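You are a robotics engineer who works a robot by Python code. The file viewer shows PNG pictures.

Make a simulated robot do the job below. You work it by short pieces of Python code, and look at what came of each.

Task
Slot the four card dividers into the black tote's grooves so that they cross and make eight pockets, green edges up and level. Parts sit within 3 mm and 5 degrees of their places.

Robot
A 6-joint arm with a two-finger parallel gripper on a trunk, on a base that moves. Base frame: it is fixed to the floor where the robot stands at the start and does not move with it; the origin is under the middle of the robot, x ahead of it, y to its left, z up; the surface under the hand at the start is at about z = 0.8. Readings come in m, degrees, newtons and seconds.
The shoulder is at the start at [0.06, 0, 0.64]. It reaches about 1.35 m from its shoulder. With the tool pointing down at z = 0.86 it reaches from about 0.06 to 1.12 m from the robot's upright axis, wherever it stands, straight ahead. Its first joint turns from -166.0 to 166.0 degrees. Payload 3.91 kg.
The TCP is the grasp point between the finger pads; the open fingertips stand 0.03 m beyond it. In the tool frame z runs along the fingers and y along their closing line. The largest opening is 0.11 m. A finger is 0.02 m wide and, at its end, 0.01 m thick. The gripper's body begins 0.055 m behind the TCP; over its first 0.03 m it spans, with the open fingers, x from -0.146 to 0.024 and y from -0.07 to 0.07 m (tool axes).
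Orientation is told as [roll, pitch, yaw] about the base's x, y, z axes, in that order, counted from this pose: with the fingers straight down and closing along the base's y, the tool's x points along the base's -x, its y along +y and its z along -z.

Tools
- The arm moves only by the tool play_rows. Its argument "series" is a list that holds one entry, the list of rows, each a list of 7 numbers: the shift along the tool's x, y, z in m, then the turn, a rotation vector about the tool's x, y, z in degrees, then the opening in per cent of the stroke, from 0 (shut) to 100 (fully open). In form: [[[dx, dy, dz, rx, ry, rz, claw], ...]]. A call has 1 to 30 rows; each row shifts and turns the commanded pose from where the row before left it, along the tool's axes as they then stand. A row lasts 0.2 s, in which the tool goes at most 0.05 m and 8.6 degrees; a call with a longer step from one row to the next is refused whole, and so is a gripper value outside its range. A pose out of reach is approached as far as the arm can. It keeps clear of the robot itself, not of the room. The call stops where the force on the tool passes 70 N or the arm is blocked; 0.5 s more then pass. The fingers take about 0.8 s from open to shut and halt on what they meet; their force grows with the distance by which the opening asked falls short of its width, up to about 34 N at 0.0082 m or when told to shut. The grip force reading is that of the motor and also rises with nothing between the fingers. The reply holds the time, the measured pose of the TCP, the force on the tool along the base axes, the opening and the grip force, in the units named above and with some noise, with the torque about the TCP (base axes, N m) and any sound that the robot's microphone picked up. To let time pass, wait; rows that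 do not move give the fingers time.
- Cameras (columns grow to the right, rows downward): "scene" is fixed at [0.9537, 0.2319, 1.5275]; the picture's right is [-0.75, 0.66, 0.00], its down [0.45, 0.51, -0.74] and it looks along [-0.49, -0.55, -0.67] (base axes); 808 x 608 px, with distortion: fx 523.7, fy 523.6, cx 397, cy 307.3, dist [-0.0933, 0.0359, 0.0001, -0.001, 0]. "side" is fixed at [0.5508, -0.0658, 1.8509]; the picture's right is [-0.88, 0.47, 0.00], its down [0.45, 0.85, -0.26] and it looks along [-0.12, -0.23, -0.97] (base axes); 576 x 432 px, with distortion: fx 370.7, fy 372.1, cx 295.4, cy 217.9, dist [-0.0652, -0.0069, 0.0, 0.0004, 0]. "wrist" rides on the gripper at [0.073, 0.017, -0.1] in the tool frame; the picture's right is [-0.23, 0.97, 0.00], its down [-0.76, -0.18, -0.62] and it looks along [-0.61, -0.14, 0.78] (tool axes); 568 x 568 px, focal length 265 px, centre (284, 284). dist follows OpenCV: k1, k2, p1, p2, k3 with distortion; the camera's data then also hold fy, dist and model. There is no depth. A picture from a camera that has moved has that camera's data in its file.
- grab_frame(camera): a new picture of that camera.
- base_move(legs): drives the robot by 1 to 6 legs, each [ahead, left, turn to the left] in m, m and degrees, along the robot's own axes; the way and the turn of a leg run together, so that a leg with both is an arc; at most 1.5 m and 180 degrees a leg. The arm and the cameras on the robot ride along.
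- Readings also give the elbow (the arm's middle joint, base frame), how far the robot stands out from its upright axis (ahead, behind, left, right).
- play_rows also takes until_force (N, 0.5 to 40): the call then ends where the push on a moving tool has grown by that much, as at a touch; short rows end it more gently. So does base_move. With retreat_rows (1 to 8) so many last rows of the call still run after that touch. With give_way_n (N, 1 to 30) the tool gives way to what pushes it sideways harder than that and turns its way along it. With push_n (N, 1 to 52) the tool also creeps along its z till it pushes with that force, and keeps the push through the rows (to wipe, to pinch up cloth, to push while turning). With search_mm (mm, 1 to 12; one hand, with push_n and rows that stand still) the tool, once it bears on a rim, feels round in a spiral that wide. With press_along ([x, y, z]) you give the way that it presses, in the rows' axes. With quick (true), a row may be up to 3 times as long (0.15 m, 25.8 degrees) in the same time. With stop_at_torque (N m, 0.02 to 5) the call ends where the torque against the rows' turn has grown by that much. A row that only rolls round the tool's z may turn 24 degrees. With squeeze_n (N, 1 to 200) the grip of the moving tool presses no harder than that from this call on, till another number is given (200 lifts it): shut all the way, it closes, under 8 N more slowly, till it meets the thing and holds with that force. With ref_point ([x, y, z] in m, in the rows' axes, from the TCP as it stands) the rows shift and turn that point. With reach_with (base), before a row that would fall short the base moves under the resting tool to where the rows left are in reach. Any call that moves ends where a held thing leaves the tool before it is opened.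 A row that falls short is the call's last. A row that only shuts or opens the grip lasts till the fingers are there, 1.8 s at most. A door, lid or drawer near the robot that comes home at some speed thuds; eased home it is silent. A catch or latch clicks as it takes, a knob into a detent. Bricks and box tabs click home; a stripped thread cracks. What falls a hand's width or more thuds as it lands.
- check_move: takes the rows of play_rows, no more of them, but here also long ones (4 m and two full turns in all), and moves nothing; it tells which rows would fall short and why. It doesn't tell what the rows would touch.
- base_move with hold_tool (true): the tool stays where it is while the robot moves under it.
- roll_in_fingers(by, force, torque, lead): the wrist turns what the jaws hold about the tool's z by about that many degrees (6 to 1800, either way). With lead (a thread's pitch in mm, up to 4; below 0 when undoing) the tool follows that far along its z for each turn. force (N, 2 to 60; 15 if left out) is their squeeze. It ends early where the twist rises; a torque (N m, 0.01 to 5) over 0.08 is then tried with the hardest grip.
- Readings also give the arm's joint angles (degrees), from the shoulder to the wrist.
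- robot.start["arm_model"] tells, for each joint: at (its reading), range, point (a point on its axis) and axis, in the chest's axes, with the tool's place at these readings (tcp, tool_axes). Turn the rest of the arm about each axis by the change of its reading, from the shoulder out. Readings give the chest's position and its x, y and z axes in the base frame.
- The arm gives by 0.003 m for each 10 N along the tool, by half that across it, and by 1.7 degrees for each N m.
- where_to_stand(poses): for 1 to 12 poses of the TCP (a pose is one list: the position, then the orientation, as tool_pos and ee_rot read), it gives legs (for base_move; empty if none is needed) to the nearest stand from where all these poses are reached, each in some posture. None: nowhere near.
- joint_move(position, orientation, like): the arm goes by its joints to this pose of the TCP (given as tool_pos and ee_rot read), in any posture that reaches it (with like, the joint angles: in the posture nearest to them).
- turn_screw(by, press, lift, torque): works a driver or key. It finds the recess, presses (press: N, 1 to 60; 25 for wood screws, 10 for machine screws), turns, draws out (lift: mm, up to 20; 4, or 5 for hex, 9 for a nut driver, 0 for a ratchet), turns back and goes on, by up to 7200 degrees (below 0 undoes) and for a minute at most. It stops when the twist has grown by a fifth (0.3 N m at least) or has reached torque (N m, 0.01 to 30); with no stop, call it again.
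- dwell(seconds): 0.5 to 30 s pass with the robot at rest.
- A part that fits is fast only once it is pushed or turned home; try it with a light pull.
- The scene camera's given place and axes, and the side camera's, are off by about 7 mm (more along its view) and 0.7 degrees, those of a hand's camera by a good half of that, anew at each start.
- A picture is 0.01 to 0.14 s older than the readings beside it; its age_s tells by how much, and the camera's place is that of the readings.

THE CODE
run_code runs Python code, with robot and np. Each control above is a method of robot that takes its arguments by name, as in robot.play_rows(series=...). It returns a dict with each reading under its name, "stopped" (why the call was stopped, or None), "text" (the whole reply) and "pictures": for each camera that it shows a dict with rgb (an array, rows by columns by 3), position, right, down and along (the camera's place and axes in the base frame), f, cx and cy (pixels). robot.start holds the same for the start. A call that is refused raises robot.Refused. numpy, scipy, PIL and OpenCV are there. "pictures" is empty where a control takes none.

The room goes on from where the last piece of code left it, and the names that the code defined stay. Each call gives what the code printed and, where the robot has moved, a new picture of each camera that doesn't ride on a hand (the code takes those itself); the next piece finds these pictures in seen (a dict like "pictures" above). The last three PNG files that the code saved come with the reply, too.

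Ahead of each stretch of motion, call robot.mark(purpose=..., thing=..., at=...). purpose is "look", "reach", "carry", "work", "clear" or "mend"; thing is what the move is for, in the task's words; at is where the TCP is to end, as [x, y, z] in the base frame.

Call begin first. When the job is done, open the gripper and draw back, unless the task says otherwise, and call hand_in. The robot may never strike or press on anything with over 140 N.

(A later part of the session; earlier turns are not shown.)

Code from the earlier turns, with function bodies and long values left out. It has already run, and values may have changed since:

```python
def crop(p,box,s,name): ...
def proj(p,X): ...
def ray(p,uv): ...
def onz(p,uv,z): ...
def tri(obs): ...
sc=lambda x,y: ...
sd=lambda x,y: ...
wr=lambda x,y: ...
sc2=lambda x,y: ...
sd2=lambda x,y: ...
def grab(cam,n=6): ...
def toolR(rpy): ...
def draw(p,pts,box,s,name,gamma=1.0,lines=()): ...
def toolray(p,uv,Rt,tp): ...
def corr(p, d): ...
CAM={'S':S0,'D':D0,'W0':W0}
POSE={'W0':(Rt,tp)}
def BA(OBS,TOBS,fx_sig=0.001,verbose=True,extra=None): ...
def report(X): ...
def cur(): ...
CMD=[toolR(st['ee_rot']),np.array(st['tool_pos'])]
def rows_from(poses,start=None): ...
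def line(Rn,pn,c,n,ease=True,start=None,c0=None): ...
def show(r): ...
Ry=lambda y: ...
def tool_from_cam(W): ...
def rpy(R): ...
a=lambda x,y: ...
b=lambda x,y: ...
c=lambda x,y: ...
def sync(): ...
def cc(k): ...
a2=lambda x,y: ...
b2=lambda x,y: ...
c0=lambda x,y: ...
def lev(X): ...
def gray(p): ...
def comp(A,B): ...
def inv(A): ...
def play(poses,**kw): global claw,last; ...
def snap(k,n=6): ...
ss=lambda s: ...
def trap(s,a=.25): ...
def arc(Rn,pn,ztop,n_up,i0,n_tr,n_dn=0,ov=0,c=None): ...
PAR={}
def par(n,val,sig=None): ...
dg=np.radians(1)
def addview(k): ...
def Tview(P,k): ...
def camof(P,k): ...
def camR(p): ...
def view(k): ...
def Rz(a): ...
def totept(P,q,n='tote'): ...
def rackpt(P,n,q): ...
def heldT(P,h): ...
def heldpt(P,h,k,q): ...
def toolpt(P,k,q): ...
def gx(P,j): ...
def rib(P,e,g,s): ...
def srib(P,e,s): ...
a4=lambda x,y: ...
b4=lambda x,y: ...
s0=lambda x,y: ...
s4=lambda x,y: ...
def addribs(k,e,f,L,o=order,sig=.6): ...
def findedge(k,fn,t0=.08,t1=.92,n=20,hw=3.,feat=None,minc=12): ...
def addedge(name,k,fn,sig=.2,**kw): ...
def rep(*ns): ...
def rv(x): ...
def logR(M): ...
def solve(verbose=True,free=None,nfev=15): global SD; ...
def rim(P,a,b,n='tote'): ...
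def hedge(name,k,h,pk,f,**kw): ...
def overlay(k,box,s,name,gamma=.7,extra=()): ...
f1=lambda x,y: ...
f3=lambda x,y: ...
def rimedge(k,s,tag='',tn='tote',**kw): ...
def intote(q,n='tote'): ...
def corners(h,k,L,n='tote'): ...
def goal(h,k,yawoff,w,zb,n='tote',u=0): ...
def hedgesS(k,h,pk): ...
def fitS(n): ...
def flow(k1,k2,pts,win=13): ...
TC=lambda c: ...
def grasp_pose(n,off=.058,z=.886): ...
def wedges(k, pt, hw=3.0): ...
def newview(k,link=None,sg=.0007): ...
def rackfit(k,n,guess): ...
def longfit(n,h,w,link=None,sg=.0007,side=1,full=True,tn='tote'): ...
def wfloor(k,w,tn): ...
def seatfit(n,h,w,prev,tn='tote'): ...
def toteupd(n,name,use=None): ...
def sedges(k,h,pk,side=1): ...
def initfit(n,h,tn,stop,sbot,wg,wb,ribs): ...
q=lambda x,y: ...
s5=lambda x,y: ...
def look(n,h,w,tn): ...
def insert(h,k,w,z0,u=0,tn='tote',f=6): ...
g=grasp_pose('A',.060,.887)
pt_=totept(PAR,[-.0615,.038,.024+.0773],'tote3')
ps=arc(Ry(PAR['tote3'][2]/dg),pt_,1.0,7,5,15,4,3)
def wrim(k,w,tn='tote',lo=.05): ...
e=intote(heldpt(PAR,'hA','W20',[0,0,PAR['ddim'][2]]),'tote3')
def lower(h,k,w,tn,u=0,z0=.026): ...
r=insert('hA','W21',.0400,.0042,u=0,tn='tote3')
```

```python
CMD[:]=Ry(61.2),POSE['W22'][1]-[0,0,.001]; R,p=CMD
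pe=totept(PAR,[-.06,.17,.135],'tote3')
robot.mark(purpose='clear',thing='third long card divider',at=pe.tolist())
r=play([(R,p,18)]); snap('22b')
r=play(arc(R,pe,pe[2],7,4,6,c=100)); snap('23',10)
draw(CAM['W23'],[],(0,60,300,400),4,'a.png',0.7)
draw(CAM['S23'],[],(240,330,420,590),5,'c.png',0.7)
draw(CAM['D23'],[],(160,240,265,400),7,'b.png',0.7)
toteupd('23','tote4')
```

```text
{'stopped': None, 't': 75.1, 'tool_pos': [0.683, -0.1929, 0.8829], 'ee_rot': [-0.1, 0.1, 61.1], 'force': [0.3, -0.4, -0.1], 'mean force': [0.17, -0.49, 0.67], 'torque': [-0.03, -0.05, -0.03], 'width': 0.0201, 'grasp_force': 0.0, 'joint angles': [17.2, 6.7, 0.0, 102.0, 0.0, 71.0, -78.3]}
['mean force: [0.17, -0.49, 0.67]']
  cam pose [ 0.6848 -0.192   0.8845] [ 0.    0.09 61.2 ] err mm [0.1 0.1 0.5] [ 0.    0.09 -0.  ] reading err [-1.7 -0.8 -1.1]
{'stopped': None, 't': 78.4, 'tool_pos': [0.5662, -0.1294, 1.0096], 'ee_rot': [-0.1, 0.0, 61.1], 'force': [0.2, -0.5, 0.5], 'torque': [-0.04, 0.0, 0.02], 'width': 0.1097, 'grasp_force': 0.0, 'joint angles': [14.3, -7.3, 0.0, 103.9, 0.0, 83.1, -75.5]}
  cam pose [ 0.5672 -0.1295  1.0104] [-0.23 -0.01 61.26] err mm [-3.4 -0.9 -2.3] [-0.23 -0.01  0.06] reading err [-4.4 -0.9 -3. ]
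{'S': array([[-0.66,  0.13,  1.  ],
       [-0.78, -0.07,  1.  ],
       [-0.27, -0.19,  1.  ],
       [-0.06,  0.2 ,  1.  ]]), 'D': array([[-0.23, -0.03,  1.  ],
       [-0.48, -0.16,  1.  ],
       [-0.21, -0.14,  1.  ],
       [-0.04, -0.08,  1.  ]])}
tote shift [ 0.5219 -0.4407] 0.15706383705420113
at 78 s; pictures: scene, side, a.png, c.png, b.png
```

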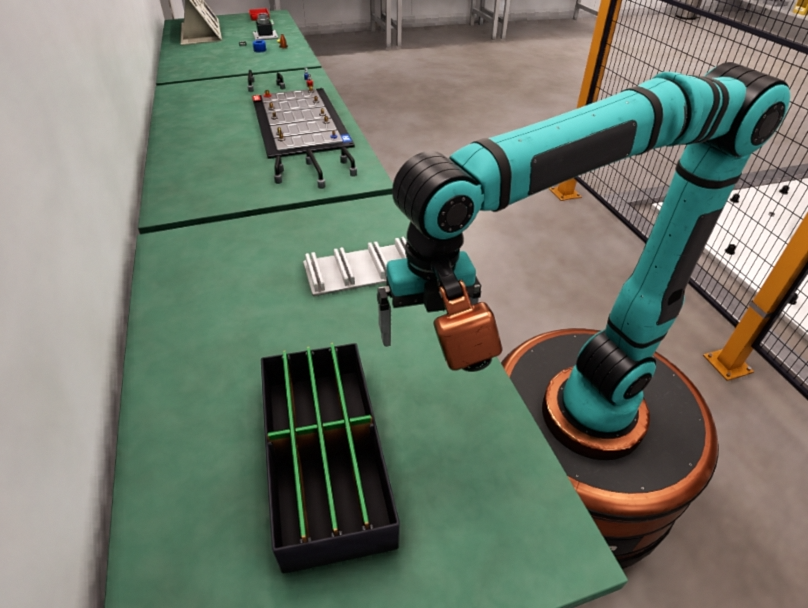

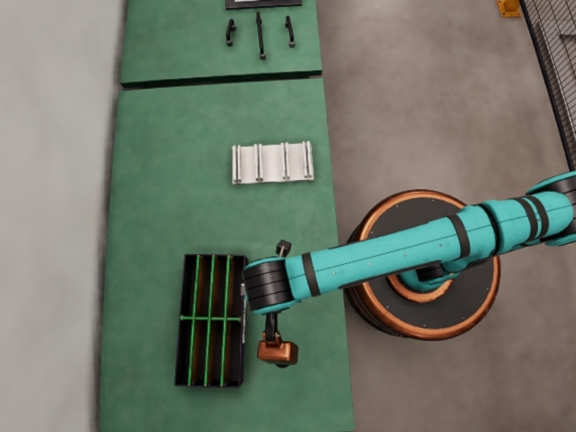

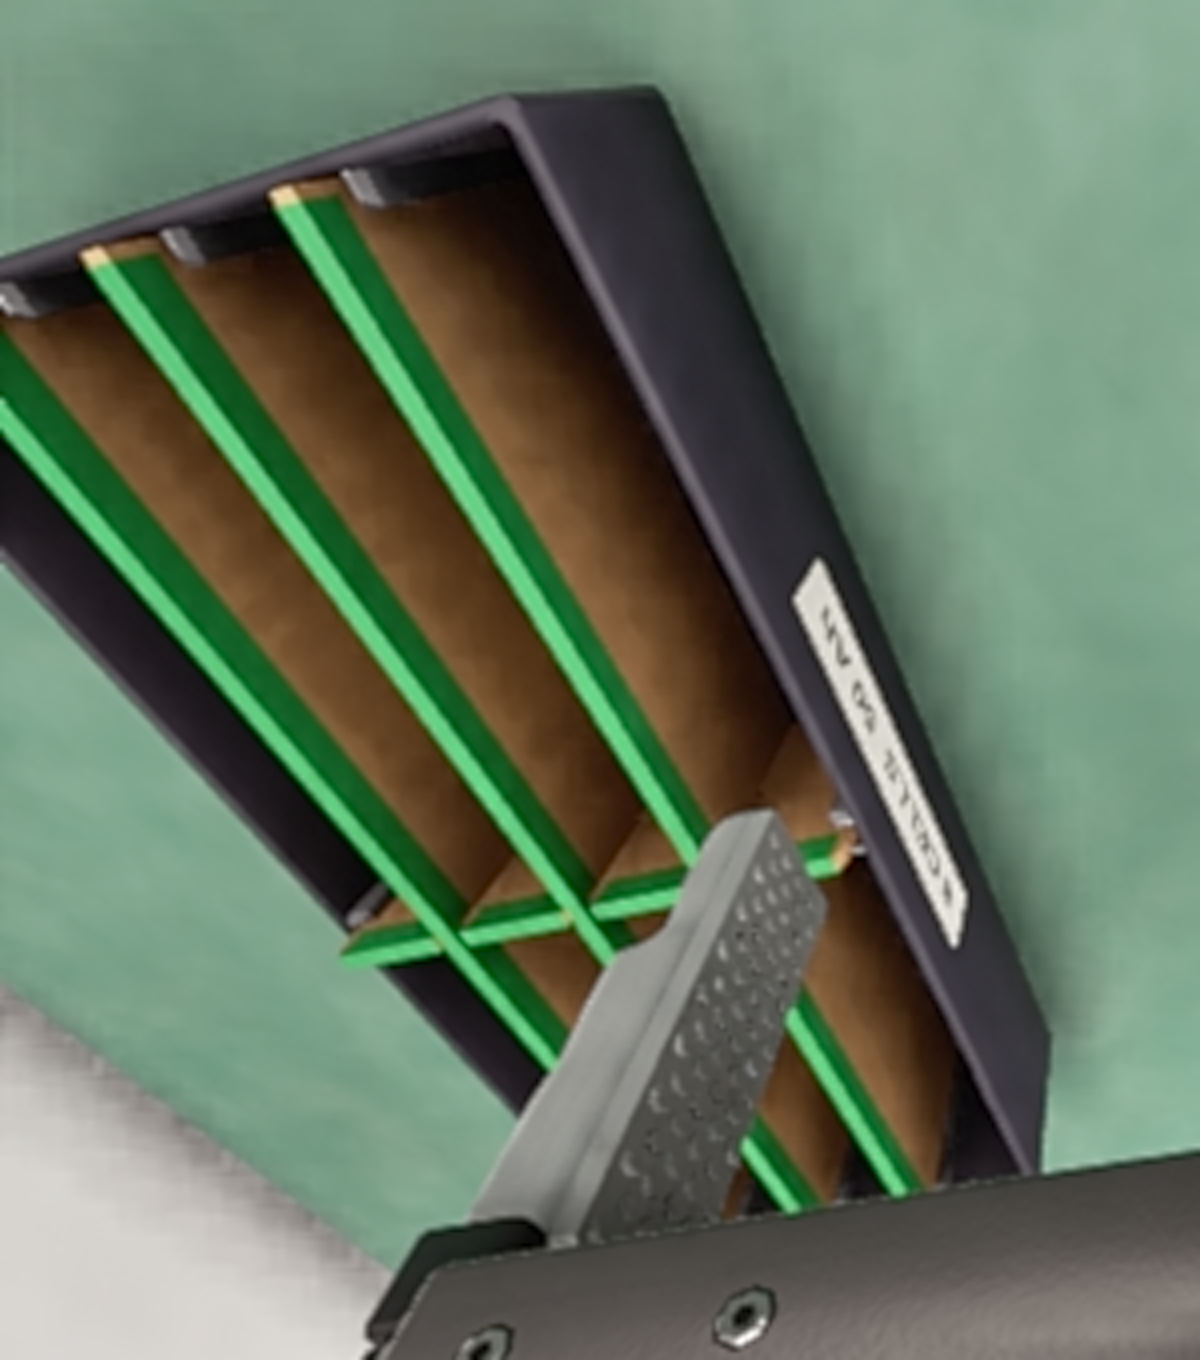

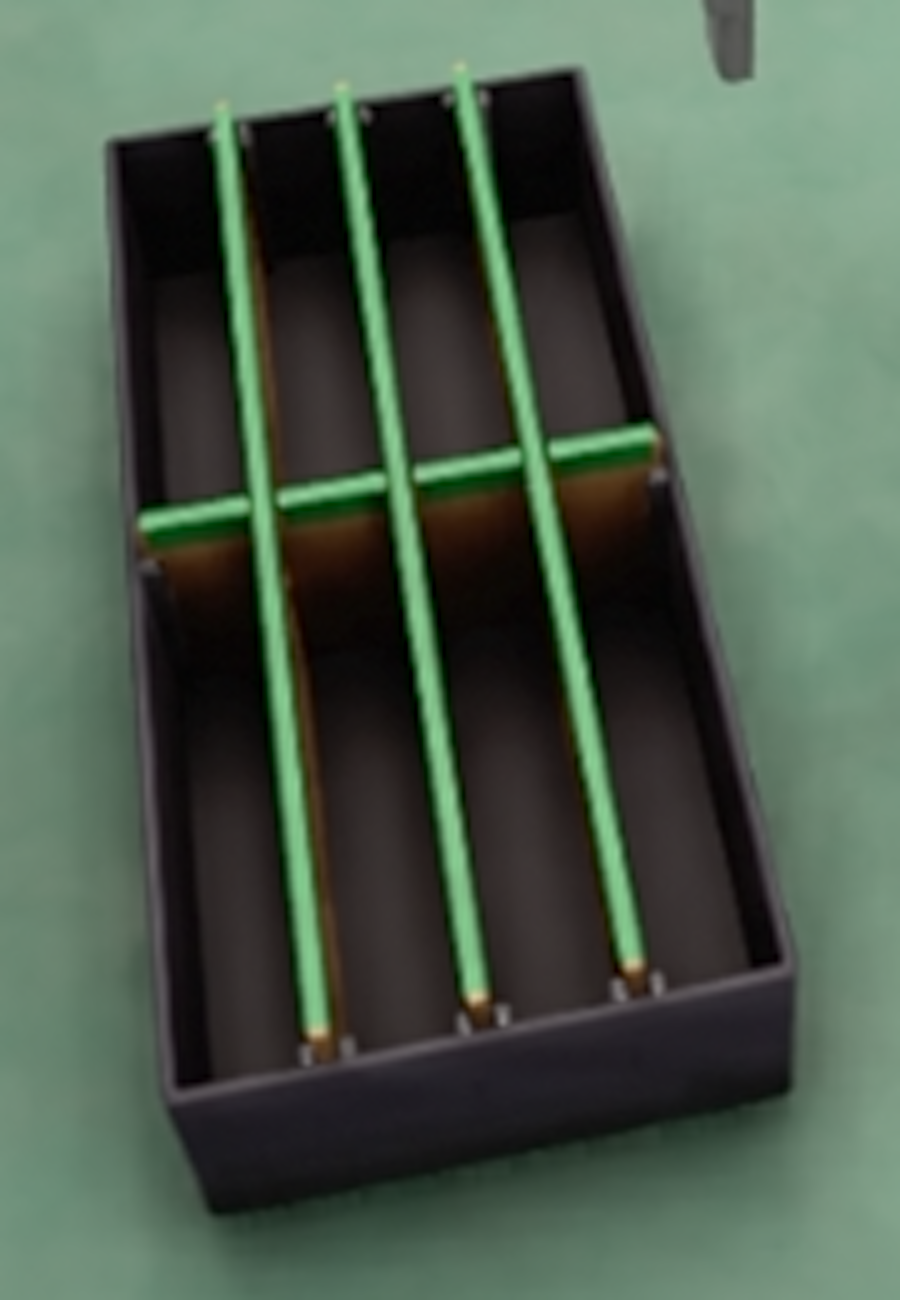

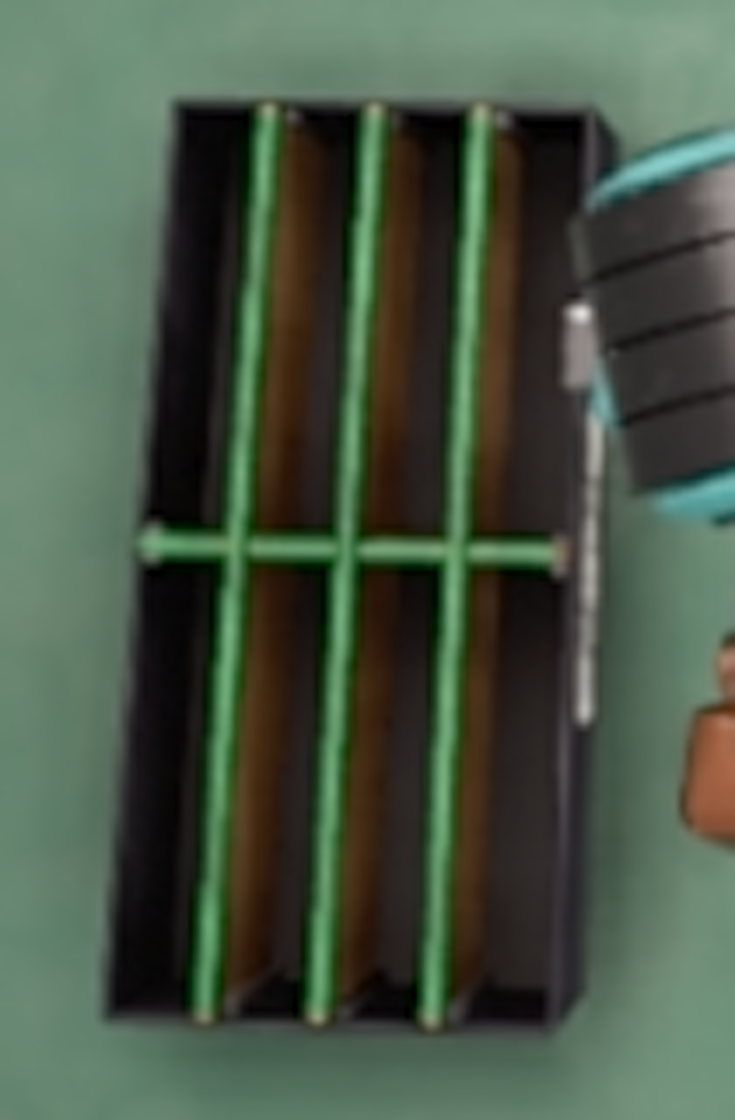

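```python
s_=lambda x,y:(240+x/5,330+y/5)
E={'C far':((222,106),(268,106)),'B far':((341,87),(375,106)),'A far':((460,67),(482,107)),
'C near':((318,1035),(204,1018)),'B near':((477,1000),(318,1020)),'A near':((632,968),(431,1022)),
'S out':((140,519),(141,545)),'S in':((655,431),(557,554))}
for k,(a_,b_) in E.items():
    Xk,e=tri([(view('S23'),s_(*a_)),(view('D23'),sd2(*b_))]); print(k,(intote(Xk,'tote4')*1000).round(1),e)
print('seated top height',(PAR['ddim'][2]-PAR['tdim'][3])*1000)
newview('W23')
for it in range(2):
    rimedge('W23','far',tn='tote4',t0=.3,t1=.95,hw=4.); rimedge('W23','out',tn='tote4',t0=.25,t1=.45,hw=4.); rimedge('W23','out','b',tn='tote4',t0=.58,t1=.72,hw=4.)
    solve(False,free=['TW23'])
L=PAR['ddim'][1]
overlay('W23',(0,60,300,400),4,'a.png',extra=[totept(PAR,[[-L,w,.0123],[L,w,.0123]],'tote4') for w in(-.0399,0,.0399)]+[totept(PAR,[[0,-.0767,.0123],[0,.0767,.0123]],'tote4')])
print('rack shift px',flow('D','D23',[(250,183),(275,182),(298,181),(275,145)]))
```

```text
C far [-160.7  -40.9   11.2] [array([-0.1, -0. ]), array([0.1, 0. ])]
B far [-161.7   -1.    10.4] [array([0., 0.]), array([-0., -0.])]
A far [-162.    39.4   10.8] [array([0.1, 0. ]), array([-0.1, -0. ])]
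C near [159.6 -40.8  11.2] [array([0., 0.]), array([-0., -0.])]
B near [159.   -0.7  11.2] [array([0.1, 0. ]), array([-0., -0.])]
A near [158.7  38.8  10.5] [array([0., 0.]), array([-0., -0.])]
S out [ -0.5 -74.9  14.5] [array([0.3, 0.1]), array([-0.2, -0. ])]
S in [-0.9 75.7 12.7] [array([0.2, 0. ]), array([-0.1, -0. ])]
seated top height 12.454966954678987
rack shift px [[-0.5  -0.    0.99]
 [ 0.23 -0.15  1.  ]
 [-0.04 -0.12  0.99]
 [-0.37  0.04  1.  ]]
at 78 s; pictures: a.png
```

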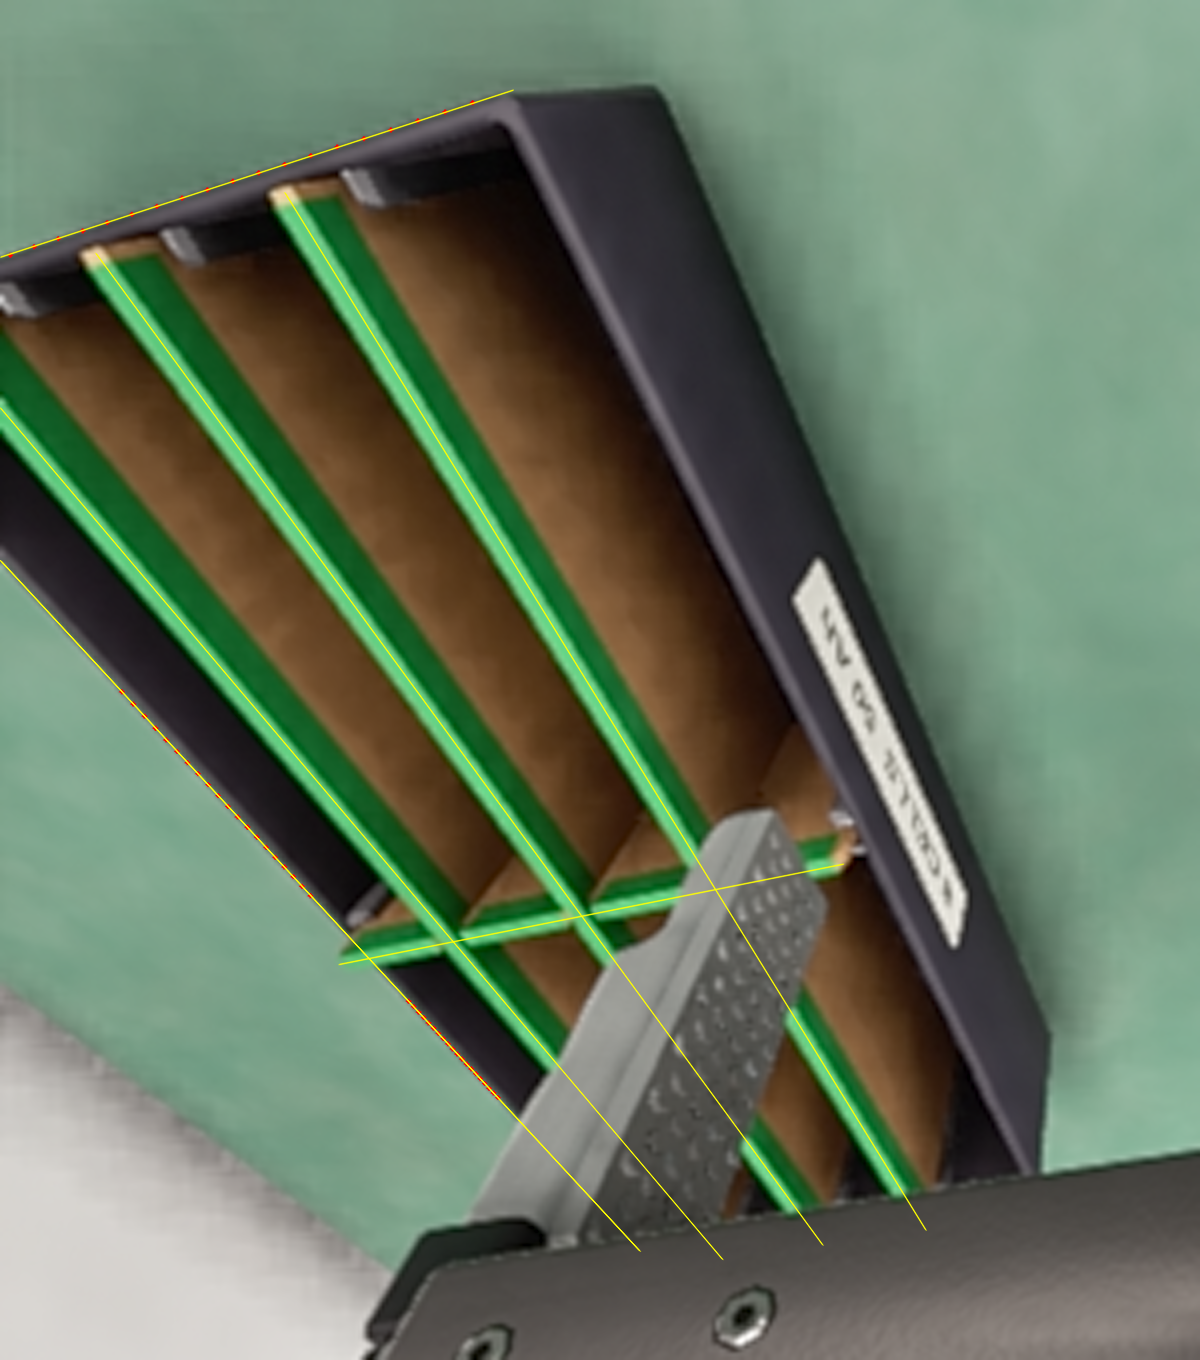

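Request:
hand_in()

```text
Handed in.
```

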